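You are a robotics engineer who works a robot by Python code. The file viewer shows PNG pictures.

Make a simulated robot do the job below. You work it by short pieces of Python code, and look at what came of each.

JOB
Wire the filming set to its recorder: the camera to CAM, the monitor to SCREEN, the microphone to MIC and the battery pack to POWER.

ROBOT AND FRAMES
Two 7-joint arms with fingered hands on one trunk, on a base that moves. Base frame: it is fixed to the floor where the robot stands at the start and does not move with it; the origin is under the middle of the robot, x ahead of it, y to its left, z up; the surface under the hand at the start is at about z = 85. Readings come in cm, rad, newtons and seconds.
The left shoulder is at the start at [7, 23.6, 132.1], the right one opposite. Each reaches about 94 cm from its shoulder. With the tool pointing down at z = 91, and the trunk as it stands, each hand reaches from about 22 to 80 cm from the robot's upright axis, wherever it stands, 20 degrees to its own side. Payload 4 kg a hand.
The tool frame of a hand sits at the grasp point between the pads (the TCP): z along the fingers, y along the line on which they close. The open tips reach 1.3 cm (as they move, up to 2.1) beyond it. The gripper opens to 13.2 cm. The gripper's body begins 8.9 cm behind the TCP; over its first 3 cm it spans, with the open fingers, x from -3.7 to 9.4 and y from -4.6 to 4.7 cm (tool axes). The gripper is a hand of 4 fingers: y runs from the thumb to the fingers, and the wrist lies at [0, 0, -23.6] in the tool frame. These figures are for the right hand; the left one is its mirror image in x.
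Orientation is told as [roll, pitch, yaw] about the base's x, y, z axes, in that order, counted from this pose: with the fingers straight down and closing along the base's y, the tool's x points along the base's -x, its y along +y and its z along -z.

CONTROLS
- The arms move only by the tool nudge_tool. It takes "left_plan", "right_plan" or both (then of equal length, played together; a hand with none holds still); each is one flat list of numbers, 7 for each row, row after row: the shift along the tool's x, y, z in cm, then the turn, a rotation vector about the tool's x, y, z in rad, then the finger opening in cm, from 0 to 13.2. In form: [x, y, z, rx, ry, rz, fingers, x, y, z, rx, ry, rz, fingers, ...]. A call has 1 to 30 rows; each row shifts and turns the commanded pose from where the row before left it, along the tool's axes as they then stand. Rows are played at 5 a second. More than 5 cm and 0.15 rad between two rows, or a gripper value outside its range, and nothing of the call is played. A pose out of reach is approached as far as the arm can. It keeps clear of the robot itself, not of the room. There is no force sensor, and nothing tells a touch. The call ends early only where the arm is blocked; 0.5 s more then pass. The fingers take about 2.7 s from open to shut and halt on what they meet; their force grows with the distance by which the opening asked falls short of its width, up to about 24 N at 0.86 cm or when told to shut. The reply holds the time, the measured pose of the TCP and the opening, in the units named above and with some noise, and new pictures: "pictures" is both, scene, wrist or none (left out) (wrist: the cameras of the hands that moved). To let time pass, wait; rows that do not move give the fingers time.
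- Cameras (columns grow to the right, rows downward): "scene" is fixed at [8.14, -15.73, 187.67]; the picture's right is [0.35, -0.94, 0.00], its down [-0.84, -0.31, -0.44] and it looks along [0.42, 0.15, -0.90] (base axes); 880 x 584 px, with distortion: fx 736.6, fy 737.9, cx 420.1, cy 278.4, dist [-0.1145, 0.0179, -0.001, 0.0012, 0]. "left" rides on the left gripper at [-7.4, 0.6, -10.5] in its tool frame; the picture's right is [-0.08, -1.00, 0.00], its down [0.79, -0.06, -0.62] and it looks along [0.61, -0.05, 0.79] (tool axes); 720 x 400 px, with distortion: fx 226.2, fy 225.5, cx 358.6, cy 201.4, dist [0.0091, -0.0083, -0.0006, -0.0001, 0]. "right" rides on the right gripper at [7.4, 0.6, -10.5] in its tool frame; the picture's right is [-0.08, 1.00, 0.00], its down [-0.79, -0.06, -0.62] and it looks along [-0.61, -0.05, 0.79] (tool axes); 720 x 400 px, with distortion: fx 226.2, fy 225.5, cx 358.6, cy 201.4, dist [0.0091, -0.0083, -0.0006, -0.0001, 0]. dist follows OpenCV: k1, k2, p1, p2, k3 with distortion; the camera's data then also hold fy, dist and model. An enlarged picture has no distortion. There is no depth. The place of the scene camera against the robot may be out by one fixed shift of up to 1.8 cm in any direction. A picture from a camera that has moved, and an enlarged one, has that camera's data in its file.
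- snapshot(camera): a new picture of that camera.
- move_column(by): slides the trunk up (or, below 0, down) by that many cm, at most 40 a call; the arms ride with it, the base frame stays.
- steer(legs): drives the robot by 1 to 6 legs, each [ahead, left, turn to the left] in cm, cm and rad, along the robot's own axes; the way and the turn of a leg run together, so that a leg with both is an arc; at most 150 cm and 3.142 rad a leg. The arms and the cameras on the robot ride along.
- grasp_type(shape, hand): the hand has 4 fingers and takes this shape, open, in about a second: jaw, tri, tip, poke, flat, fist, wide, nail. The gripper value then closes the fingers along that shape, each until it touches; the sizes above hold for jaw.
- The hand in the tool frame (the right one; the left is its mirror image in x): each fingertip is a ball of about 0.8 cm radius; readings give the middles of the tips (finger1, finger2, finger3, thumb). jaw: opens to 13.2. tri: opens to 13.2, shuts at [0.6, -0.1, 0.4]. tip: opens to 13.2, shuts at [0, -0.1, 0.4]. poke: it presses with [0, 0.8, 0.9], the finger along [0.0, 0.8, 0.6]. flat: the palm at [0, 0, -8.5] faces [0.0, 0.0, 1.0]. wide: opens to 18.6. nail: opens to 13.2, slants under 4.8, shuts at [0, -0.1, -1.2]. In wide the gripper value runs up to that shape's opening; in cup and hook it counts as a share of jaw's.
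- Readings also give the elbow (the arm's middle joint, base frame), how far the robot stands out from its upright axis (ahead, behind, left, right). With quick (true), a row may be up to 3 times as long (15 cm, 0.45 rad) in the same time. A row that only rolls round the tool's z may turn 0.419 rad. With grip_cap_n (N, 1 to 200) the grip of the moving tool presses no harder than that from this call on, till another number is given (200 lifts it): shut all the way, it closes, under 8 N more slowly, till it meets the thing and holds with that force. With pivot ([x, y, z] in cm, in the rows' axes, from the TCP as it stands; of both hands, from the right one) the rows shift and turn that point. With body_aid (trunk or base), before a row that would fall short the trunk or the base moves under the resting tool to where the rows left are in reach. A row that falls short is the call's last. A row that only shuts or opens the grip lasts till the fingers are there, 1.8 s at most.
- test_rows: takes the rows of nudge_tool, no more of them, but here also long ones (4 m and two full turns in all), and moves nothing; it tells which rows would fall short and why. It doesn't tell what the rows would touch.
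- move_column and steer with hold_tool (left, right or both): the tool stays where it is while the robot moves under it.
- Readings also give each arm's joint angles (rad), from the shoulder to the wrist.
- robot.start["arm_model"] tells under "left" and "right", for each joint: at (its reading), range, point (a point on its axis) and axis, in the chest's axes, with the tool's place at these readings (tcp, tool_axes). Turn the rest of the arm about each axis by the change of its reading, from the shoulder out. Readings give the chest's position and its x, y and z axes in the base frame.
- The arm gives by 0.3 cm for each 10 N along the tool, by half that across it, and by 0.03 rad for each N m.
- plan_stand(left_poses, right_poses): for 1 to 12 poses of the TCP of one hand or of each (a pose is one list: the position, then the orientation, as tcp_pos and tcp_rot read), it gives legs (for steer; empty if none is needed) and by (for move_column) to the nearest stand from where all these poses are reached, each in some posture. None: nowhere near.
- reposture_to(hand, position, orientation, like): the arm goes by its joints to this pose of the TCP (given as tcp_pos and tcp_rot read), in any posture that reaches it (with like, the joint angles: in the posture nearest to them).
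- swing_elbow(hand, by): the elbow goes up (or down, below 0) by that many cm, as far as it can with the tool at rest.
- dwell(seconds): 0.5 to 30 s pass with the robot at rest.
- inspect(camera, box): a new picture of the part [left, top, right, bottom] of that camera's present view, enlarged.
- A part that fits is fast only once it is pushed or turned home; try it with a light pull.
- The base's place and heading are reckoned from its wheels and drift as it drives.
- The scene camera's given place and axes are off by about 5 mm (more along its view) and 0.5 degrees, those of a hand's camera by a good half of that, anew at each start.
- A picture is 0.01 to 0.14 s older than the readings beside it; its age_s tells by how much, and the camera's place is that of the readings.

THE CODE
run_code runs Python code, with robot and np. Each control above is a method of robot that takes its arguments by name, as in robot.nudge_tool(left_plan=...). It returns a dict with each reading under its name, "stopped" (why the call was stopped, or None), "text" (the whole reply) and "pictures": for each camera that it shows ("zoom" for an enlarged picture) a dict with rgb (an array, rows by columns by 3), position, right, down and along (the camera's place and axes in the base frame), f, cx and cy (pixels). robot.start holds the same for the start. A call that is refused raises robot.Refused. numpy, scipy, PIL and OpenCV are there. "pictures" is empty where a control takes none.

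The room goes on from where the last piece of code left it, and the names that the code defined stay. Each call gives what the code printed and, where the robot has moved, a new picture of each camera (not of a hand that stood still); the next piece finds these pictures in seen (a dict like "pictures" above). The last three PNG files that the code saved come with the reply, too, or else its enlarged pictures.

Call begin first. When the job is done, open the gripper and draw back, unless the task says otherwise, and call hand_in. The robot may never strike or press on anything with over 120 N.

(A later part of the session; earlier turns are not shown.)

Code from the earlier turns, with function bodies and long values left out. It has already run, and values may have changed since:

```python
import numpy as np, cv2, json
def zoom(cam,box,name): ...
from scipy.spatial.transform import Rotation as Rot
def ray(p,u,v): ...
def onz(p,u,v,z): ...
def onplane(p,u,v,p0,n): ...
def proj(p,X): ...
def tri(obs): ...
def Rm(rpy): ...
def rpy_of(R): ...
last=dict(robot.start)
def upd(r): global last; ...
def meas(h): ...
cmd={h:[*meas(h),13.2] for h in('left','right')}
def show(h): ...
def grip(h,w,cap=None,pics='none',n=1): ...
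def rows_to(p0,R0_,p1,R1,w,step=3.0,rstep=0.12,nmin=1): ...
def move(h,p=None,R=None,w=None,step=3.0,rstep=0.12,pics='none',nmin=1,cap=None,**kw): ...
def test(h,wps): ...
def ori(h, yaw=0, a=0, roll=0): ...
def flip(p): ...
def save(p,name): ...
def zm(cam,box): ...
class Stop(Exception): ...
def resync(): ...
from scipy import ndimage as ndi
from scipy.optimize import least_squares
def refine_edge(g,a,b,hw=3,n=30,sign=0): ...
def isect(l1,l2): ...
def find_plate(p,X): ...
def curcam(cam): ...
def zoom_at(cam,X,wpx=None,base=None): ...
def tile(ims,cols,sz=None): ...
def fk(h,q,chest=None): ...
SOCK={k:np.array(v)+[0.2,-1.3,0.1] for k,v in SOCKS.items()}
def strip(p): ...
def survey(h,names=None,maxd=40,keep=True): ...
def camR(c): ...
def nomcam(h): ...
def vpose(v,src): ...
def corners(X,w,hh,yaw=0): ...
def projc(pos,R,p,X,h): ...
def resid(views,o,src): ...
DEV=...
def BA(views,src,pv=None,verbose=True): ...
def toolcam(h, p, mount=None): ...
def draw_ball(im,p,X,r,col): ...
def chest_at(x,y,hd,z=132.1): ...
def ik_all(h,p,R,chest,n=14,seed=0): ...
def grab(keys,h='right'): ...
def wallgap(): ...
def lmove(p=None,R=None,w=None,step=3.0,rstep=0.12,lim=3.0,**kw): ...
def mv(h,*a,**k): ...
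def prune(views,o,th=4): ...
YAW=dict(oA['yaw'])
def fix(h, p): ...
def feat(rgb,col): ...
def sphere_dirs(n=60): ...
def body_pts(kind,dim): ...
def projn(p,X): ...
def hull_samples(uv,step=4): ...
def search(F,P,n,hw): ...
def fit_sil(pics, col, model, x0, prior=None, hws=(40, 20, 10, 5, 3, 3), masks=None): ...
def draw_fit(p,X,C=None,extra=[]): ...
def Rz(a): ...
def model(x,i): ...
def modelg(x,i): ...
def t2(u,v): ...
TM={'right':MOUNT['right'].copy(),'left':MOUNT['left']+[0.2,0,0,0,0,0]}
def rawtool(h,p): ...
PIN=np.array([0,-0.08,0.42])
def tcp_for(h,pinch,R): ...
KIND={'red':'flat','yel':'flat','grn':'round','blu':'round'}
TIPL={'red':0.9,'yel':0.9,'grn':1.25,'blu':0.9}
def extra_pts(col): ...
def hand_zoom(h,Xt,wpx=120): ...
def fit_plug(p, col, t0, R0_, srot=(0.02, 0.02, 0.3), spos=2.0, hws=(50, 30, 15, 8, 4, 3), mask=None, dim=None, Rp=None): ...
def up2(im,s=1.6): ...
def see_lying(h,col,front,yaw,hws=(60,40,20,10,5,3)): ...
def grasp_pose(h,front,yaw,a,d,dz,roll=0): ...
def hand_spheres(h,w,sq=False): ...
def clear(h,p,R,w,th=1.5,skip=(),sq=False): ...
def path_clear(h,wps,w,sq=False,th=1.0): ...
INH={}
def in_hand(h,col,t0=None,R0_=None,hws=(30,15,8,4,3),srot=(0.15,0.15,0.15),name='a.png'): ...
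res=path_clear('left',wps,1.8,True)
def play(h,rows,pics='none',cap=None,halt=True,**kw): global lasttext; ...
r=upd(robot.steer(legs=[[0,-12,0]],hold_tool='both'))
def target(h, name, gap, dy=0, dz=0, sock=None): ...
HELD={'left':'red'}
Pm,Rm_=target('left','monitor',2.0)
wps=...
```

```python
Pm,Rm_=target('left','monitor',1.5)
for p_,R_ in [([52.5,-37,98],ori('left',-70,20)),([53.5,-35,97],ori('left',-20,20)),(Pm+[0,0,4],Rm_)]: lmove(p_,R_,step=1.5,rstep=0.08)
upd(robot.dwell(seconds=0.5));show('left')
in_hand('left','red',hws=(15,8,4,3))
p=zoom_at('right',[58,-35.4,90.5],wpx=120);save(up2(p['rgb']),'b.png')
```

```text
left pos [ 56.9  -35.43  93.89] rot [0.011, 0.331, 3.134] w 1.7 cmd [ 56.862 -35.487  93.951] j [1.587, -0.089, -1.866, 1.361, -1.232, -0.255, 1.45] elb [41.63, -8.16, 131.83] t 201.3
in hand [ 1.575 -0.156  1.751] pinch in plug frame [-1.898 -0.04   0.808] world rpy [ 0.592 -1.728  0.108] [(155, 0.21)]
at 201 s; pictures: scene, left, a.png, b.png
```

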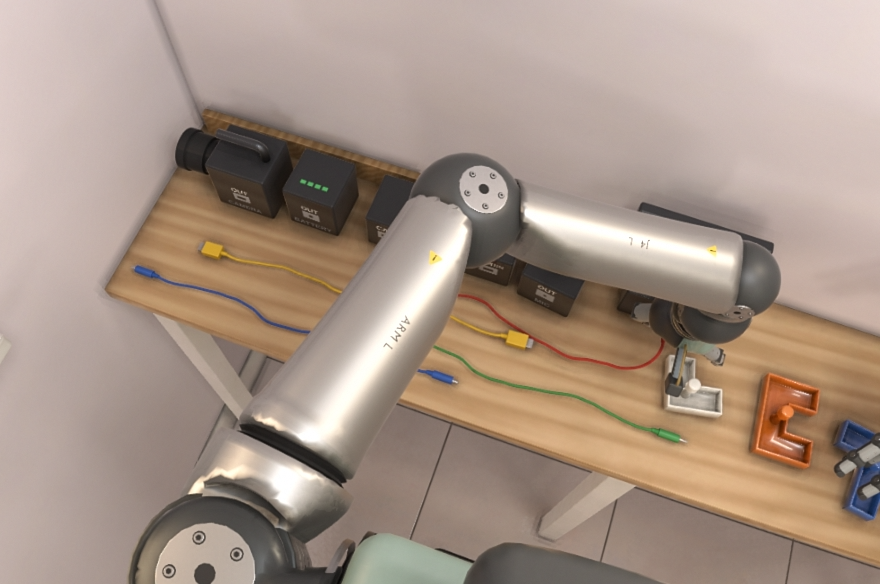

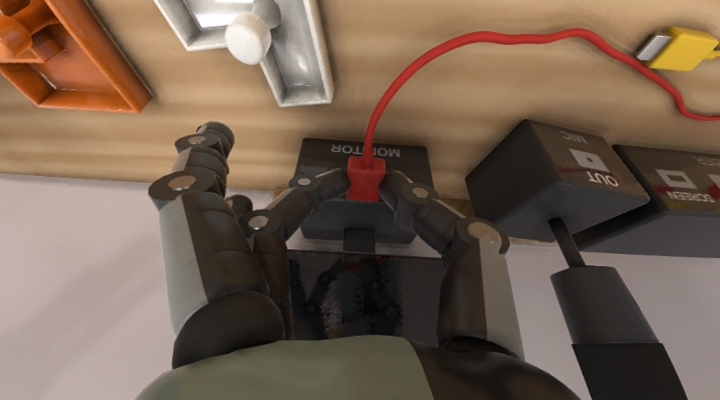

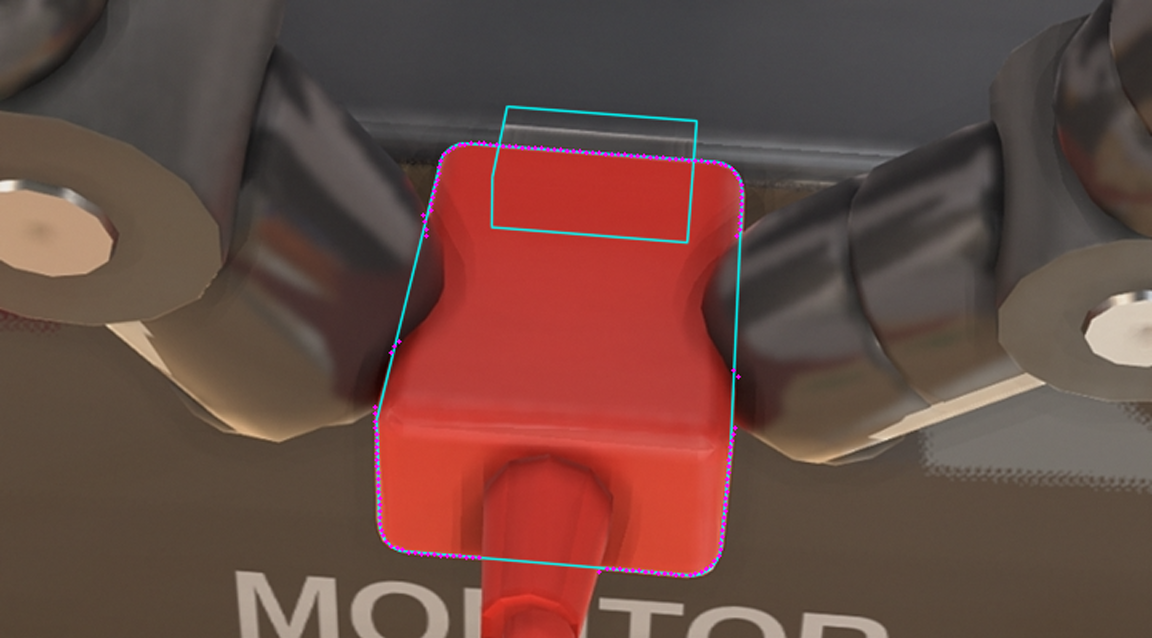

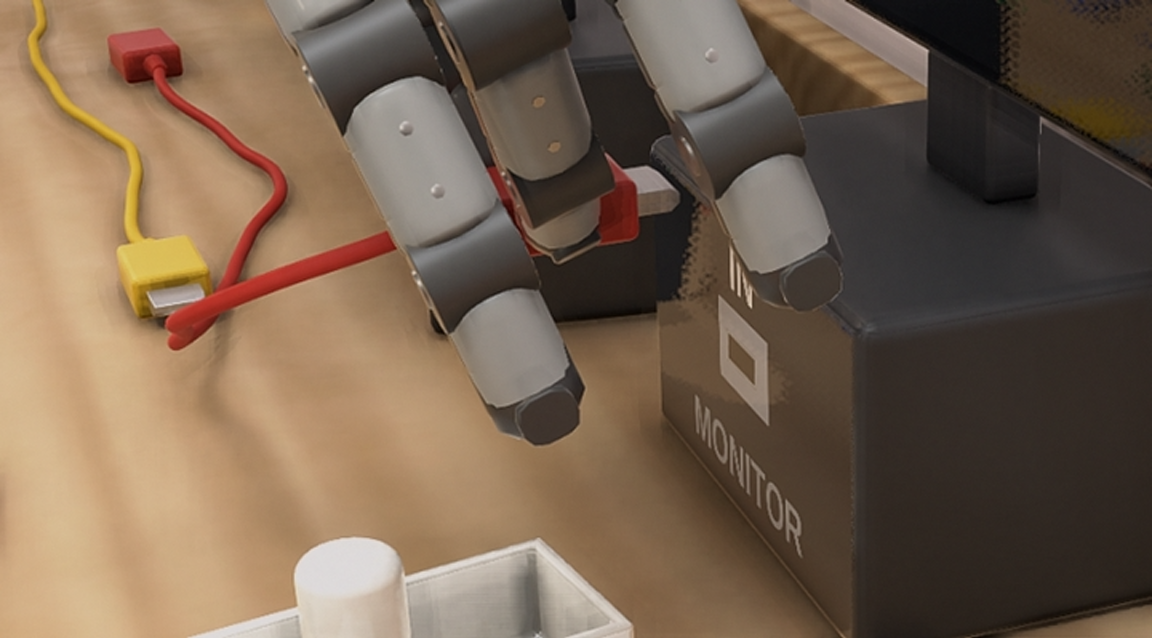

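```python
def fit_plate(p,X0,Rs,hws=(25,12,6,3,3),spos=1.0,mask=None,srot=0.01):
    g=cv2.GaussianBlur(p['rgb'].astype(np.float32).mean(2),(0,0),0.8)
    f3=p['rgb'].astype(np.float32);sat=(f3.max(2)-f3.min(2))/(f3.max(2)+10)
    bad=cv2.dilate((sat>0.52).astype(np.uint8),np.ones((7,7)))>0
    if mask is not None: bad|=mask
    Lc=np.array([[0,1.4,.9],[0,-1.4,.9],[0,-1.4,-.9],[0,1.4,-.9]]);S=[];E=[]
    for i in range(4):
        for f_ in np.linspace(.05,.95,36 if i%2==0 else 24): S.append(Lc[i]*(1-f_)+Lc[(i+1)%4]*f_);E.append(i)
    S=np.array(S);E=np.array(E)
    def W(x,P): return P@(Rs@Rot.from_rotvec(x[3:]).as_matrix()).T+X0+x[:3]
    x=np.zeros(6)+1e-4
    for hw in hws:
        c=projn(p,W(x,Lc));P=projn(p,W(x,S));t=np.roll(c,-1,0)-c;t/=np.linalg.norm(t,axis=1)[:,None];n=np.c_[t[:,1],-t[:,0]];n*=np.sign(((c-c.mean(0))*n).sum(1))[:,None];n=n[E]
        s=np.arange(-hw-5,hw+5.01,0.25);pts=P[:,None]+s[None,:,None]*n[:,None]
        v=ndi.map_coordinates(g,[pts[...,1],pts[...,0]],order=1,mode='nearest');bm=ndi.map_coordinates(bad.astype(float),[pts[...,1],pts[...,0]],order=0,cval=1)
        d=-np.gradient(v,axis=1)*4;Q=[];K=[]
        for i in range(len(P)):
            dd=d[i].copy();dd[:20]=0;dd[-20:]=0;k=np.argmax(dd)
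            if dd[k]<7 or bm[i,k-10:k+10].max()>0 or v[i,k-16]<85 or v[i,k-16]-v[i,k+16]<22: continue
            w=np.maximum(d[i,k-10:k+11]-0.4*d[i,k],0);Q.append(P[i]+n[i]*(w@s[k-10:k+11]/w.sum()-0.5));K.append(i)
        Q=np.array(Q);K=np.array(K)
        def f(x,parts=False):
            r=((projn(p,W(x,S[K]))-Q)*n[K]).sum(1)
            if parts: return r
            sc=max(hw/6,0.5);r=np.sign(r)*sc*np.sqrt(np.log1p((r/sc)**2))
            return np.r_[r,x[:3]/spos,x[3:]/srot*3]
        x=least_squares(f,x,x_scale='jac').x
    r=f(x,True);ok=np.abs(r)<1
    return X0+x[:3],W(x,Lc),Q[ok],(np.bincount(E[K][ok],minlength=4),round(float(np.median(np.abs(r))),2),np.round(np.rad2deg(x[3:]),2))
def draw_plate(im,p,Cn,Q):
    cv2.polylines(im,[(projn(p,Cn)*16).astype(np.int32)],True,(0,255,0),1,cv2.LINE_AA,4)
    for q in Q: cv2.circle(im,(int(round(q[0])),int(round(q[1]))),1,(255,128,0),-1)
SEST={}
def align(h,name,hws=(25,12,6,3,3),phws=(12,8,4,3),plate=True):
    upd(robot.dwell(seconds=0.5));col=HELD[h];P,R=cmd[h][0],cmd[h][1];t0,R0_=INH[h]
    S=SEST.get((h,name),SOCK[name]);Rs=R.T@Rz(YAW[DEV[name]]);X0=R.T@(S-P)
    p=toolcam(h,hand_zoom(h,t0-R0_[:,0]*0.3),TM[h])
    t,Rp,im,st=fit_plug(p,col,t0,R0_,srot=(0.15,0.15,0.15),hws=phws);INH[h]=(t,Rp)
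    X=X0;st2=None
    if plate:
        X,Cn,Q,st2=fit_plate(p,X0,Rs,hws=hws);draw_plate(im,p,Cn,Q);SEST[h,name]=P+R@X
    tip=Rs.T@(t+Rp[:,0]*TIPL[col]-X);E=Rot.from_matrix(Rs.T@Rp).as_euler('xyz',degrees=True)
    print('tip rel socket',tip,'rpy',E,'| sock cmd',P+R@X,'pinch',Rp.T@(PIN-t),st,st2)
    print('   meas-cmd',np.array(last[h+'_tcp_pos'])-P,Rot.from_matrix(meas(h)[1]@R.T).as_rotvec()*100,'w',last[h+'_width'])
    save(up2(im),'a.png');return tip,E
Pm,Rm_=target('left','monitor',1.5);lmove(Pm,Rm_,step=1.0)
tip,E=align('left','monitor')
p=zoom_at('right',[60,-35.4,89],wpx=120);save(up2(p['rgb']),'b.png')
```

```text
tip rel socket [-1.405 -0.301  0.027] rpy [ 0.067  1.071 -0.262] | sock cmd [ 61.144 -35.089  88.744] pinch [-1.874 -0.032  0.773] [(124, 0.36)] (array([36, 24, 14, 24]), 0.04, array([-0.02,  0.05,  0.03]))
   meas-cmd [ 0.185  0.088 -0.029] [ 0.165 -0.362 -0.143] w 1.7
at 203 s; pictures: scene, left, a.png, b.png
```

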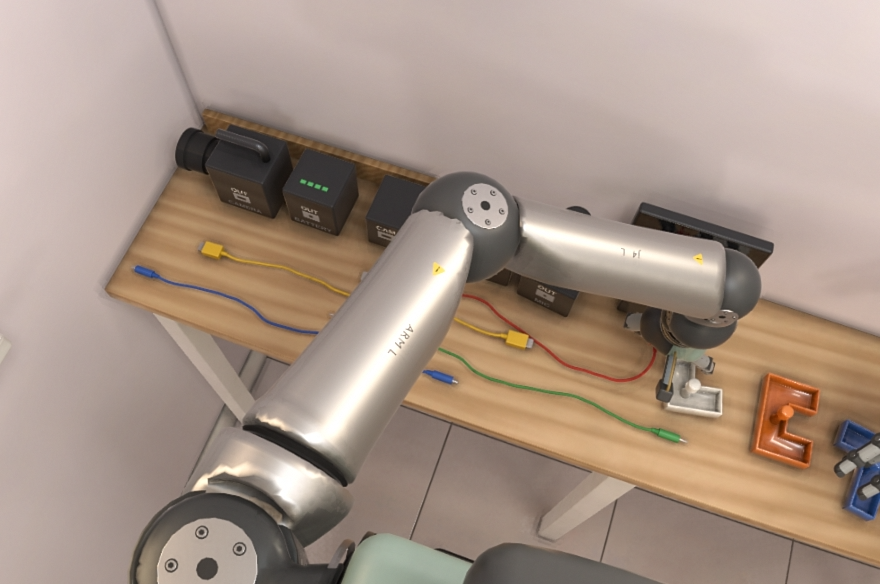

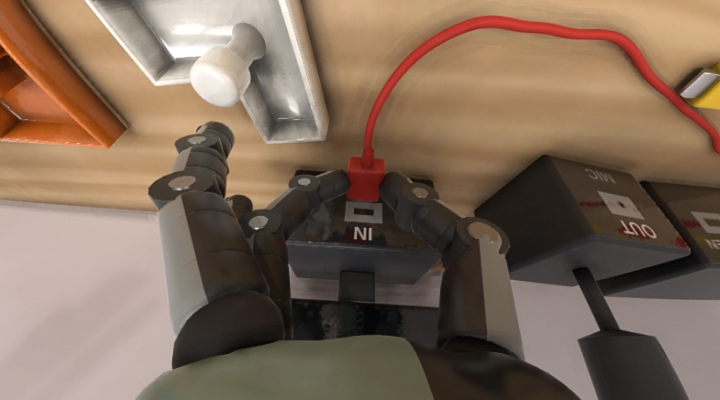

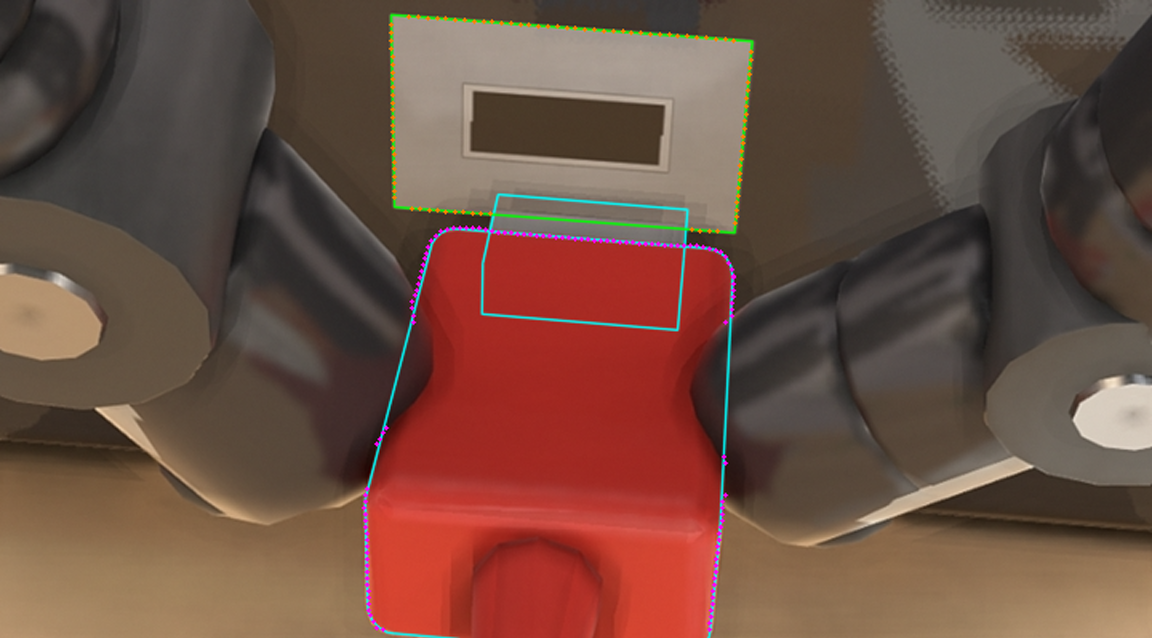

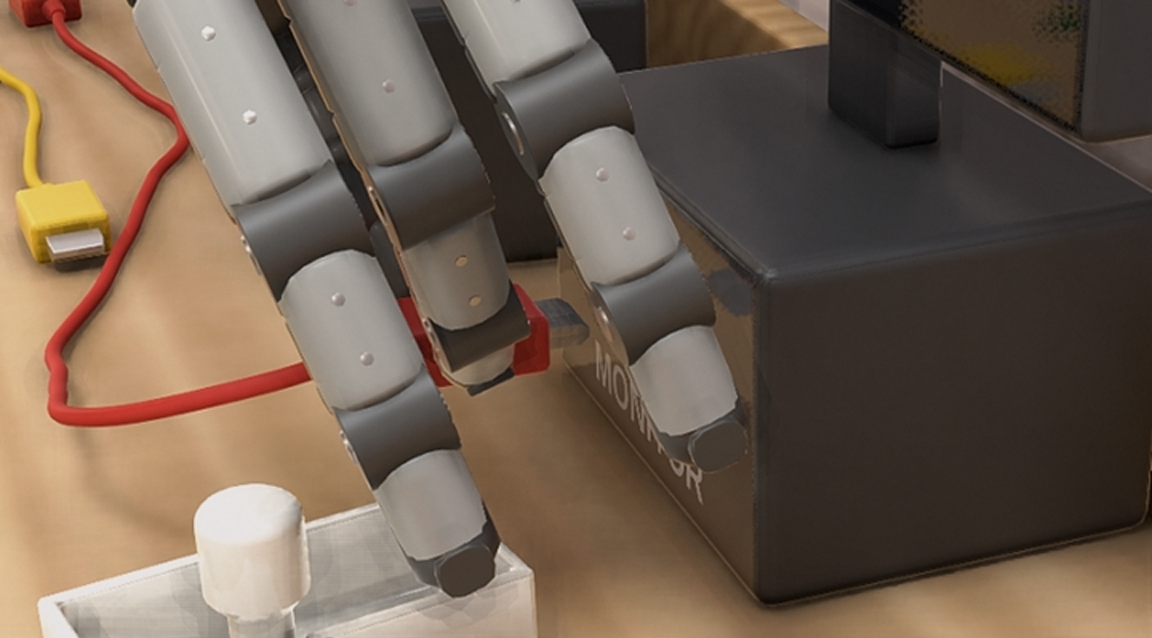

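```python
def align(h,name,hws=(25,12,6,3,3),phws=(12,8,4,3),plate=True,wpx=140,back=0.75):
    upd(robot.dwell(seconds=0.5));col=HELD[h];P,R=cmd[h][0],cmd[h][1];t0,R0_=INH[h]
    S=SEST.get((h,name),SOCK[name]);Rs=R.T@Rz(YAW[DEV[name]]);X0=R.T@(S-P)
    p=toolcam(h,hand_zoom(h,t0-R0_[:,0]*back,wpx),TM[h])
    t,Rp,im,st=fit_plug(p,col,t0,R0_,srot=(0.15,0.15,0.15),hws=phws);INH[h]=(t,Rp)
    X=X0;st2=None
    if plate:
        X,Cn,Q,st2=fit_plate(p,X0,Rs,hws=hws);draw_plate(im,p,Cn,Q);SEST[h,name]=P+R@X
    tip=Rs.T@(t+Rp[:,0]*TIPL[col]-X);E=Rot.from_matrix(Rs.T@Rp).as_euler('xyz',degrees=True)
    print('tip rel socket',tip,'rpy',E,'| sock cmd',P+R@X,'pinch',Rp.T@(PIN-t),st,st2)
    print('   meas-cmd',np.array(last[h+'_tcp_pos'])-P,Rot.from_matrix(meas(h)[1]@R.T).as_rotvec()*100,'w',last[h+'_width'])
    save(up2(im),'a.png');return tip,E
def goto_gap(h,name,gap,rot=True,dy=0,dz=0,step=0.5):
    t,Rp=INH[h];Rs=Rz(YAW[DEV[name]]);S=SEST.get((h,name),SOCK[name]);R=cmd[h][1]
    if rot:
        if KIND[HELD[h]]=='flat': R=Rs@Rp.T
        else:
            ax=R@Rp[:,0];v=np.cross(ax,Rs[:,0]);R=Rot.from_rotvec(v/np.linalg.norm(v)*np.arcsin(np.linalg.norm(v))).as_matrix()@R
    P=S+Rs@np.array([-gap,dy,dz])-R@(t+Rp[:,0]*TIPL[HELD[h]])
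    return mv(h,P,R,step=step,rstep=0.04)
align('left','monitor',hws=(8,4,3))
goto_gap('left','monitor',1.0);align('left','monitor',hws=(12,6,3,3))
goto_gap('left','monitor',0.35,rot=False);align('left','monitor',hws=(12,6,3,3))
p=zoom_at('right',[60,-35.4,89],wpx=120);save(up2(p['rgb']),'b.png')
```

```text
tip rel socket [-1.424 -0.283  0.051] rpy [0.097 0.85  0.064] | sock cmd [ 61.156 -35.088  88.734] pinch [-1.864 -0.035  0.77 ] [(140, 0.28)] (array([36, 24, 14, 24]), 0.05, array([-0.03,  0.05,  0.02]))
   meas-cmd [ 0.175  0.088 -0.019] [ 0.165 -0.362 -0.143] w 1.7
tip rel socket [-1.075  0.031 -0.052] rpy [0.042 0.239 0.072] | sock cmd [ 61.217 -35.115  88.787] pinch [-1.852 -0.035  0.757] [(145, 0.29)] (array([36, 24,  3, 24]), 0.03, array([ 0.06,  0.  , -0.01]))
   meas-cmd [ 0.048  0.05  -0.055] [-0.239  0.123  0.085] w 1.7
tip rel socket [-0.44  -0.028  0.005] rpy [-0.964  0.122 -0.397] | sock cmd [ 61.33  -35.105  88.75 ] pinch [-1.874 -0.053  0.794] [(141, 0.22)] (array([36, 22,  0, 19]), 0.04, array([ 0.05,  0.  , -0.02]))
   meas-cmd [0.043 0.001 0.063] [-0.239  0.123  0.085] w 1.65
at 206 s; pictures: scene, left, a.png, b.png
```

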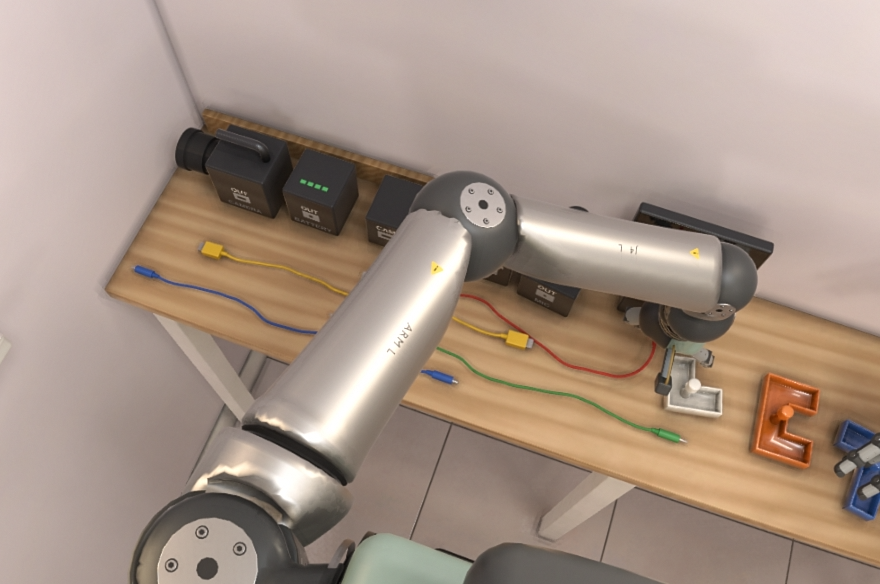

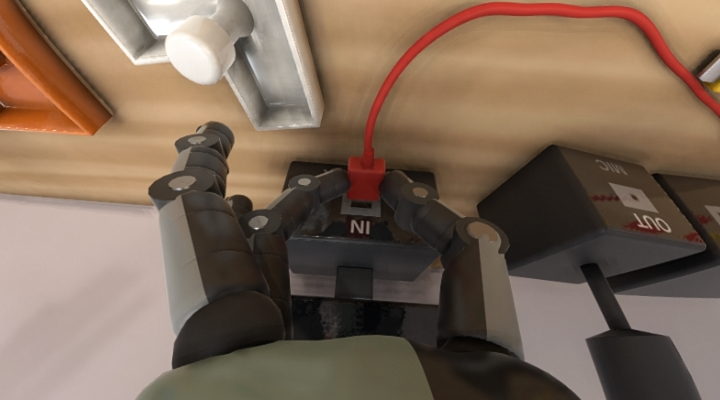

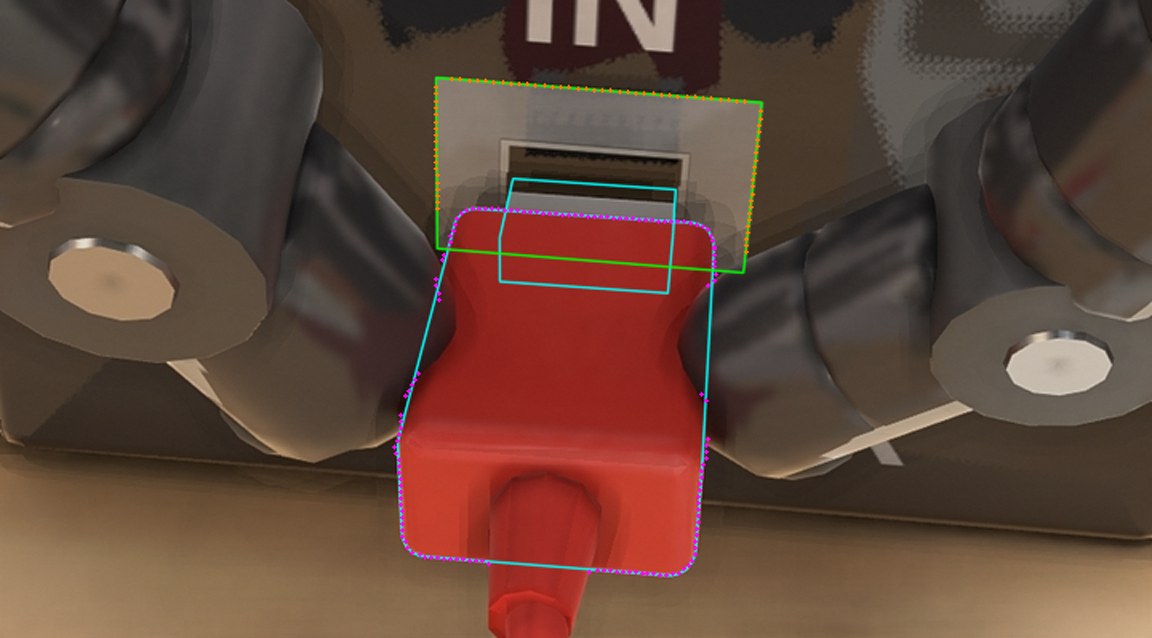

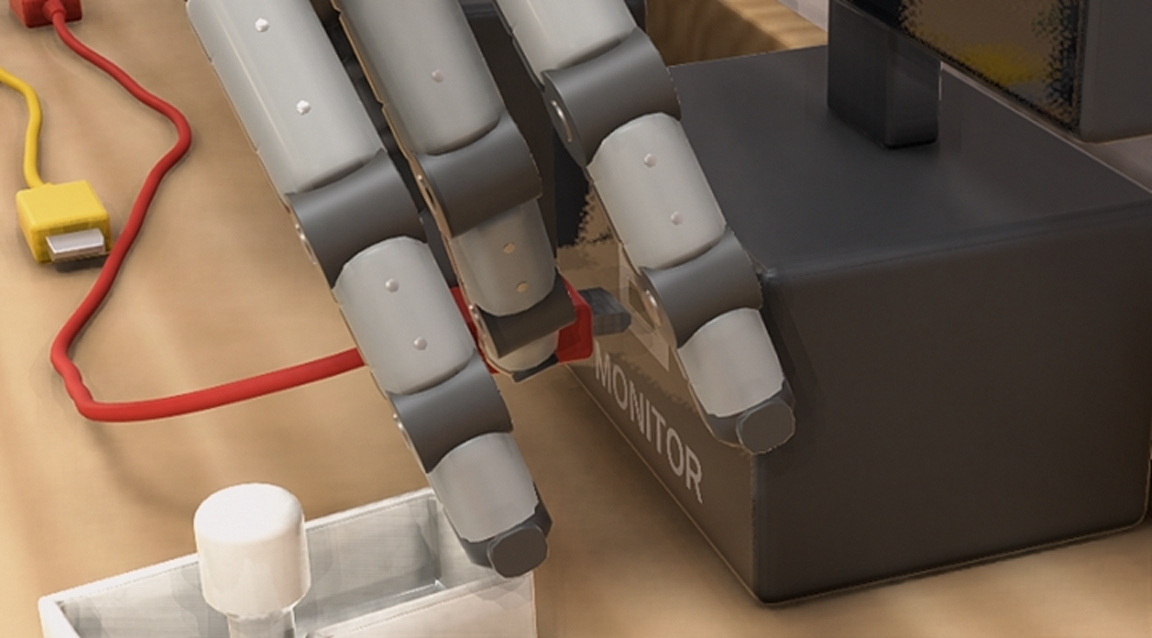

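```python
def adv(h,name,dx,dy=0,dz=0,step=0.3):
    return mv(h,cmd[h][0]+Rz(YAW[DEV[name]])@[dx,dy,dz],step=step)
ims=[]
for dx in(0.4,0.3,0.3):
    adv('left','monitor',dx);tip,E=align('left','monitor',hws=(25,12,6,3,3))
    ims.append(zoom_at('right',[60,-35.4,89],wpx=120)['rgb'][100:300,260:560])
    if abs(E[1])>6 or abs(E[2])>5: break
save(up2(np.hstack(ims),1.5),'b.png')
```

```text
tip rel socket [ 0.003 -0.001 -0.021] rpy [-0.825  0.097 -0.328] | sock cmd [ 61.3  -35.12  88.76] pinch [-1.887 -0.061  0.811] [(144, 0.27)] (array([36, 18,  0, 15]), 0.04, array([ 0.05, -0.  , -0.01]))
   meas-cmd [-0.007  0.071  0.073] [-0.239  0.123  0.085] w 1.62
tip rel socket [ 0.241 -0.012 -0.017] rpy [-0.664  1.481 -0.114] | sock cmd [ 61.301 -35.103  88.752] pinch [-1.844 -0.053  0.749] [(134, 0.27)] (array([36, 13,  0, 11]), 0.04, array([ 0.03,  0.  , -0.01]))
   meas-cmd [-0.007  0.021  0.043] [-0.239  0.124 -0.115] w 1.65
tip rel socket [ 0.312 -0.022 -0.012] rpy [-0.827  0.563  0.007] | sock cmd [ 61.503 -35.08   88.81 ] pinch [-1.804 -0.062  0.731] [(137, 0.29)] (array([35, 10,  0, 11]), 0.05, array([ 0.03,  0.  , -0.01]))
   meas-cmd [-0.207 -0.029 -0.007] [-0.428  0.524 -0.375] w 1.68
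at 210 s; pictures: scene, left, a.png, b.png
```

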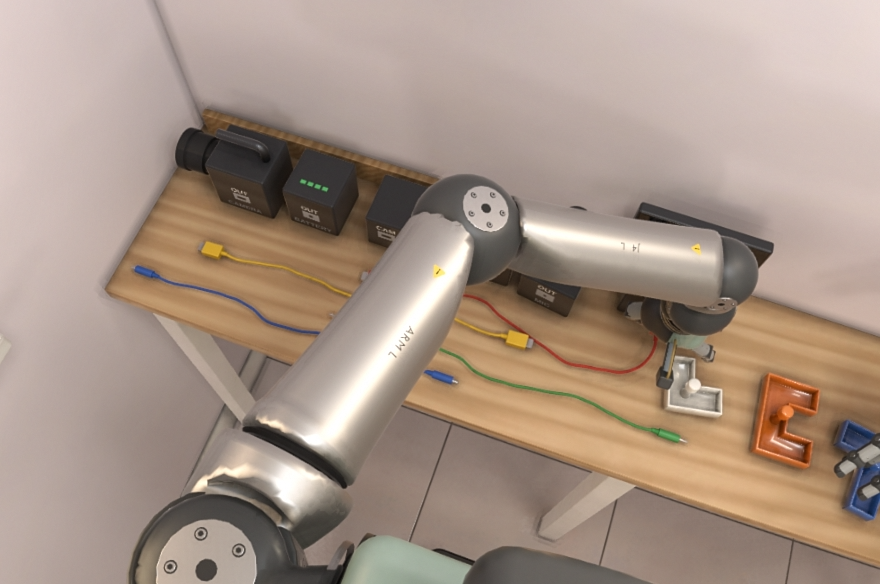

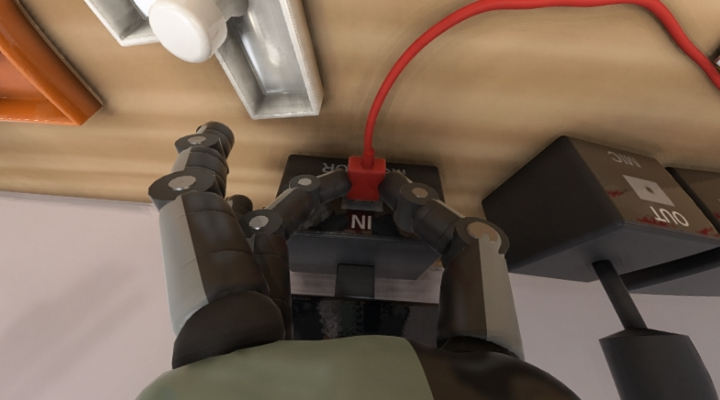

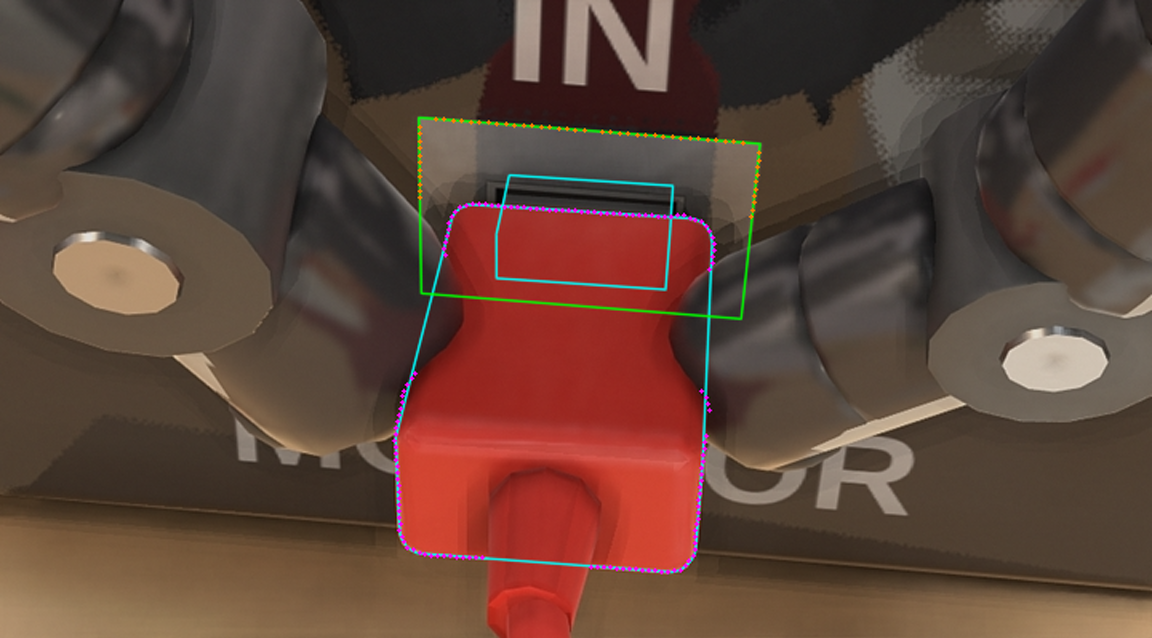

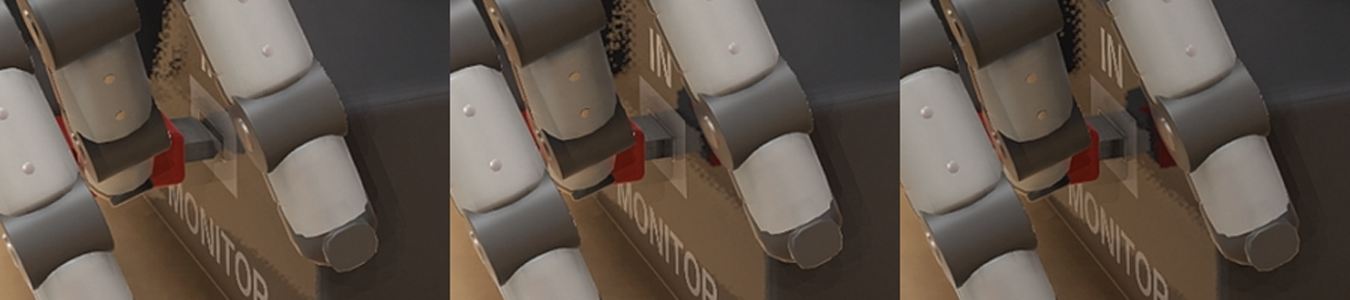

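```python
ims=[]
for dx in(0.25,0.25,0.25):
    adv('left','monitor',dx);tip,E=align('left','monitor',hws=(18,10,5,3,3))
    ims.append(zoom_at('right',[60,-35.4,89],wpx=120)['rgb'][100:300,260:560])
    if abs(E[1])>6 or abs(E[2])>5 or tip[0]>0.85: break
save(up2(np.hstack(ims),1.5),'b.png');print(last['left_fingertips'])
```

```text
tip rel socket [ 0.413 -0.016 -0.01 ] rpy [-0.909  1.25   0.118] | sock cmd [ 61.629 -35.077  88.784] pinch [-1.791 -0.066  0.722] [(138, 0.33)] (array([31,  8,  0, 10]), 0.05, array([ 0.01,  0.  , -0.01]))
   meas-cmd [-0.207  0.012  0.003] [-0.428  0.724 -0.375] w 1.69
tip rel socket [ 0.507 -0.013 -0.018] rpy [-0.366  3.668  0.1  ] | sock cmd [ 61.741 -35.078  88.683] pinch [-1.783 -0.062  0.721] [(132, 0.24)] (array([24,  5,  0,  7]), 0.06, array([-0.03,  0.  ,  0.02]))
   meas-cmd [-0.497 -0.088  0.103] [-0.046  0.823 -0.353] w 1.7
tip rel socket [ 0.56  -0.019  0.009] rpy [-0.776  2.402 -0.093] | sock cmd [ 61.928 -35.086  88.729] pinch [-1.753 -0.062  0.706] [(132, 0.32)] (array([7, 5, 0, 5]), 0.11, array([-0.03,  0.  ,  0.02]))
   meas-cmd [-0.697  0.042  0.033] [-0.045  0.823 -0.553] w 1.7
[[-2.3, 7.78, 0.4], [0.01, 1.49, 0.38], [2.27, 7.79, 0.43], [0.03, -1.69, 0.28]]
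at 213 s; pictures: scene, left, a.png, b.png
```

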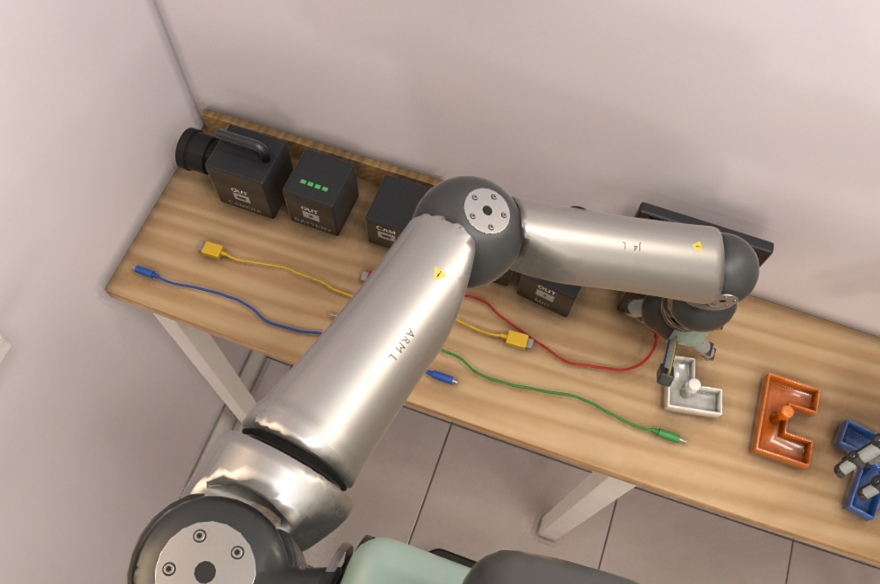

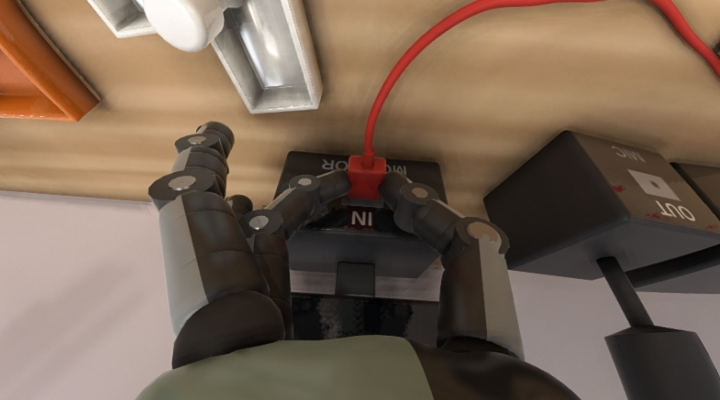

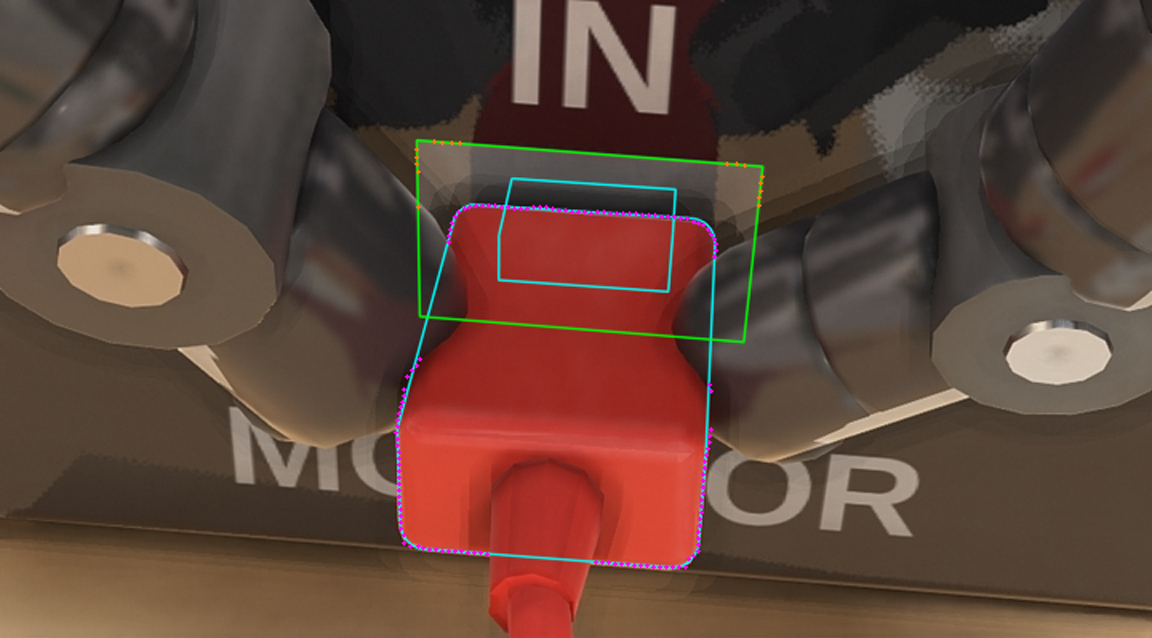

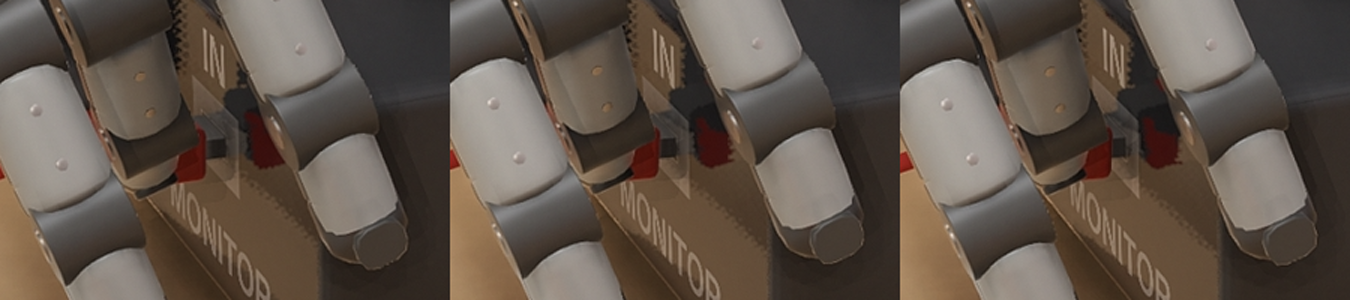

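```python
ims=[]
for dx,dz in((0,-0.12),(0,-0.1),(0.1,0)):
    adv('left','monitor',dx,0,dz);tip,E=align('left','monitor',hws=(14,8,5,3,3))
    ims.append(zoom_at('right',[60,-35.4,89],wpx=120)['rgb'][100:300,260:560])
    if abs(E[1])>6 or abs(E[2])>5 or tip[0]>0.85: break
save(up2(np.hstack(ims),1.5),'b.png');print(last['left_fingertips'])
```

```text
tip rel socket [0.839 0.008 0.016] rpy [-0.874  0.823  0.187] | sock cmd [ 61.705 -35.1    88.65 ] pinch [-1.787 -0.064  0.73 ] [(131, 0.25)] (array([7, 2, 0, 1]), 0.11, array([-0.01, -0.  ,  0.01]))
   meas-cmd [-0.357 -0.018  0.043] [-0.046  0.723 -0.353] w 1.7
tip rel socket [0.858 0.001 0.039] rpy [-0.966 -2.532  0.061] | sock cmd [ 61.719 -35.1    88.674] pinch [-1.78  -0.064  0.741] [(135, 0.31)] (array([6, 0, 0, 1]), 0.05, array([-0., -0.,  0.]))
   meas-cmd [-0.317 -0.068  0.093] [-0.142  0.524 -0.383] w 1.7
[[-2.3, 7.78, 0.4], [0.01, 1.49, 0.38], [2.27, 7.79, 0.43], [0.03, -1.69, 0.28]]
at 215 s; pictures: scene, a.png, b.png
```

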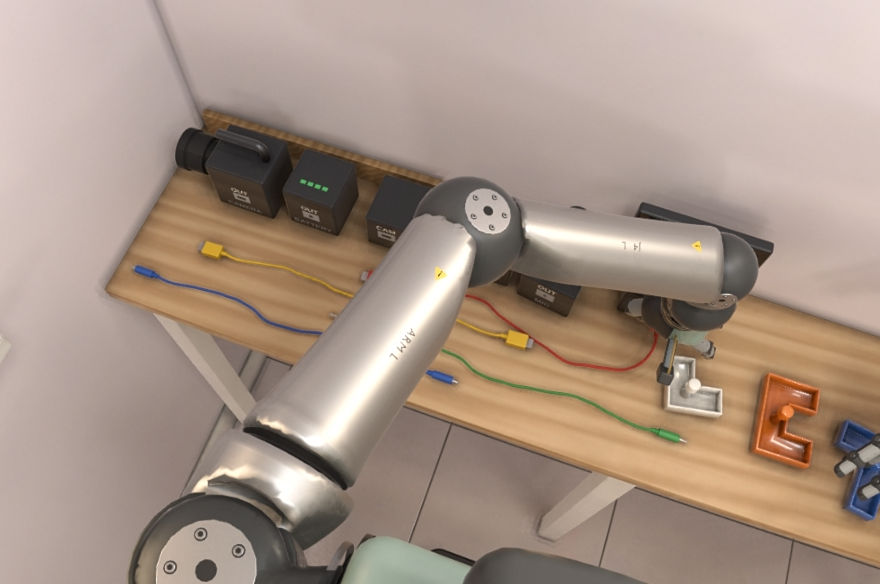

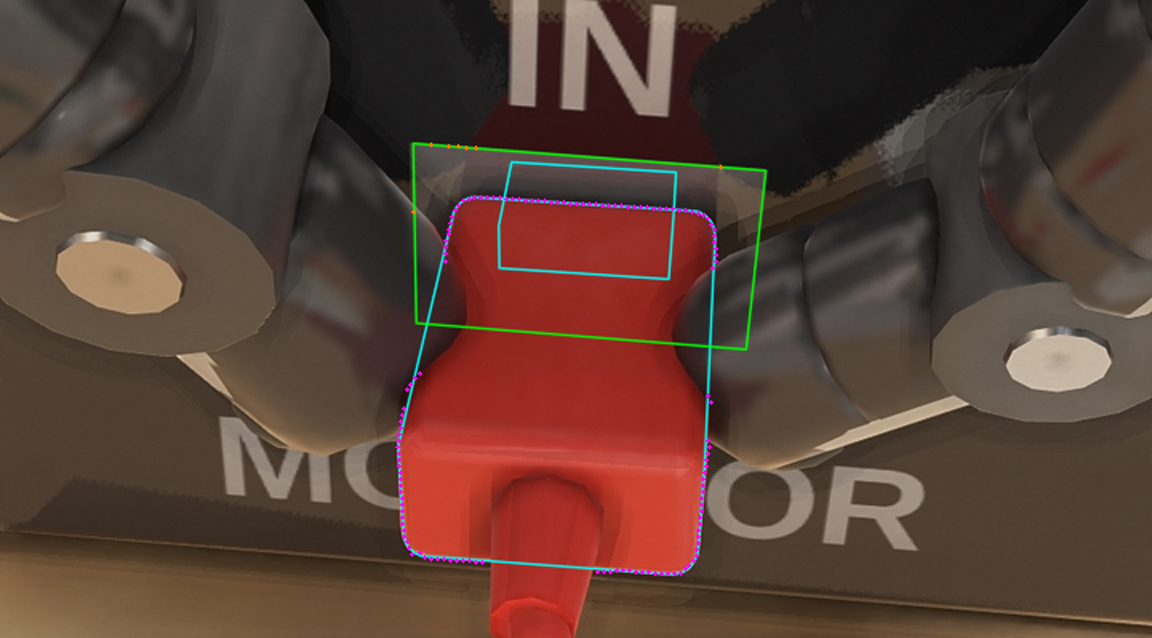

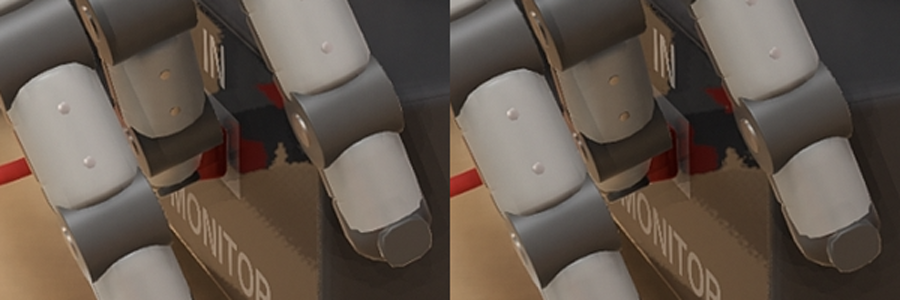

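```python
import inspect as _insp
def fit_plate(p,X0,Rs,hws=(25,12,6,3,3),spos=1.0,mask=None,srot=0.01):
    g=cv2.GaussianBlur(p['rgb'].astype(np.float32).mean(2),(0,0),0.8)
    f3=cv2.GaussianBlur(p['rgb'].astype(np.float32),(0,0),0.8);sat=(f3.max(2)-f3.min(2))/(f3.max(2)+10)
    bad=cv2.dilate(((sat>0.5)&(f3.max(2)>95)).astype(np.uint8),np.ones((7,7)))>0
    if mask is not None: bad|=mask
    Lc=np.array([[0,1.4,.9],[0,-1.4,.9],[0,-1.4,-.9],[0,1.4,-.9]]);S=[];E=[]
    for i in range(4):
        for f_ in np.linspace(.03,.97,36 if i%2==0 else 36): S.append(Lc[i]*(1-f_)+Lc[(i+1)%4]*f_);E.append(i)
    S=np.array(S);E=np.array(E)
    def W(x,P): return P@(Rs@Rot.from_rotvec(x[3:]).as_matrix()).T+X0+x[:3]
    x=np.zeros(6)+1e-4
    for hw in hws:
        c=projn(p,W(x,Lc));P=projn(p,W(x,S));t=np.roll(c,-1,0)-c;t/=np.linalg.norm(t,axis=1)[:,None];n=np.c_[t[:,1],-t[:,0]];n*=np.sign(((c-c.mean(0))*n).sum(1))[:,None];n=n[E]
        s=np.arange(-hw-5,hw+5.01,0.25);pts=P[:,None]+s[None,:,None]*n[:,None]
        v=ndi.map_coordinates(g,[pts[...,1],pts[...,0]],order=1,mode='nearest');bm=ndi.map_coordinates(bad.astype(float),[pts[...,1],pts[...,0]],order=0,cval=1)
        d=-np.gradient(v,axis=1)*4;Q=[];K=[]
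        for i in range(len(P)):
            dd=d[i].copy();dd[:20]=0;dd[-20:]=0;k=np.argmax(dd)
            if dd[k]<4.5 or bm[i,k-10:k+10].max()>0 or v[i,k-14]<52 or v[i,k-14]-v[i,k+14]<15: continue
            w=np.maximum(d[i,k-10:k+11]-0.4*d[i,k],0);Q.append(P[i]+n[i]*(w@s[k-10:k+11]/w.sum()-0.5));K.append(i)
        if len(K)<4: return X0,W(np.zeros(6),Lc),[],'no plate'
        Q=np.array(Q);K=np.array(K)
        def f(x,parts=False):
            r=((projn(p,W(x,S[K]))-Q)*n[K]).sum(1)
            if parts: return r
            sc=max(hw/6,0.5);r=np.sign(r)*sc*np.sqrt(np.log1p((r/sc)**2))
            return np.r_[r,x[:3]/spos,x[3:]/srot*3]
        x=least_squares(f,x,x_scale='jac').x
    r=f(x,True);ok=np.abs(r)<1
    return X0+x[:3],W(x,Lc),Q[ok],(np.bincount(E[K][ok],minlength=4),round(float(np.median(np.abs(r))),2))
ims=[]
for dx,dz in((0.2,0.07),(-0.55,0.03),(-0.22,0),(0.65,-0.02)):
    adv('left','monitor',dx,0,dz);SEST['left','monitor']=SEST['left','monitor']+[dx*0.8,0,0];tip,E=align('left','monitor',hws=(14,8,5,3,3))
    ims.append(zoom_at('right',[60,-35.4,89],wpx=120)['rgb'][100:300,260:560])
save(up2(np.hstack(ims),1.3),'b.png')
```

```text
tip rel socket [ 1.004 -0.002 -0.031] rpy [-0.954 -1.698  0.337] | sock cmd [ 61.751 -35.098  88.794] pinch [-1.768 -0.05   0.721] [(137, 0.26)] (array([36,  8,  0,  7]), 0.05)
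   meas-cmd [-0.487 -0.088 -0.017] [ 0.048  0.623 -0.222] w 1.73
tip rel socket [ 0.987 -0.007 -0.03 ] rpy [-0.589 -1.148  0.166] | sock cmd [ 61.265 -35.113  88.795] pinch [-1.821 -0.033  0.725] [(135, 0.21)] (array([36, 11,  0,  9]), 0.07)
   meas-cmd [ 0.013 -0.068 -0.037] [-0.144  0.223 -0.084] w 1.73
tip rel socket [ 0.979 -0.009 -0.022] rpy [-0.726 -1.751  0.036] | sock cmd [ 61.094 -35.118  88.807] pinch [-1.854 -0.034  0.734] [(136, 0.22)] (array([36, 13,  0, 10]), 0.08)
   meas-cmd [0.163 0.062 0.023] [-0.144  0.023 -0.084] w 1.73
tip rel socket [ 0.998 -0.003 -0.033] rpy [-0.384 -1.297  0.46 ] | sock cmd [ 61.637 -35.113  88.792] pinch [-1.772 -0.021  0.718] [(134, 0.22)] (array([36,  9,  0,  7]), 0.05)
   meas-cmd [-0.487 -0.028 -0.007] [-0.047  0.623 -0.253] w 1.77
at 219 s; pictures: scene, a.png, b.png
```

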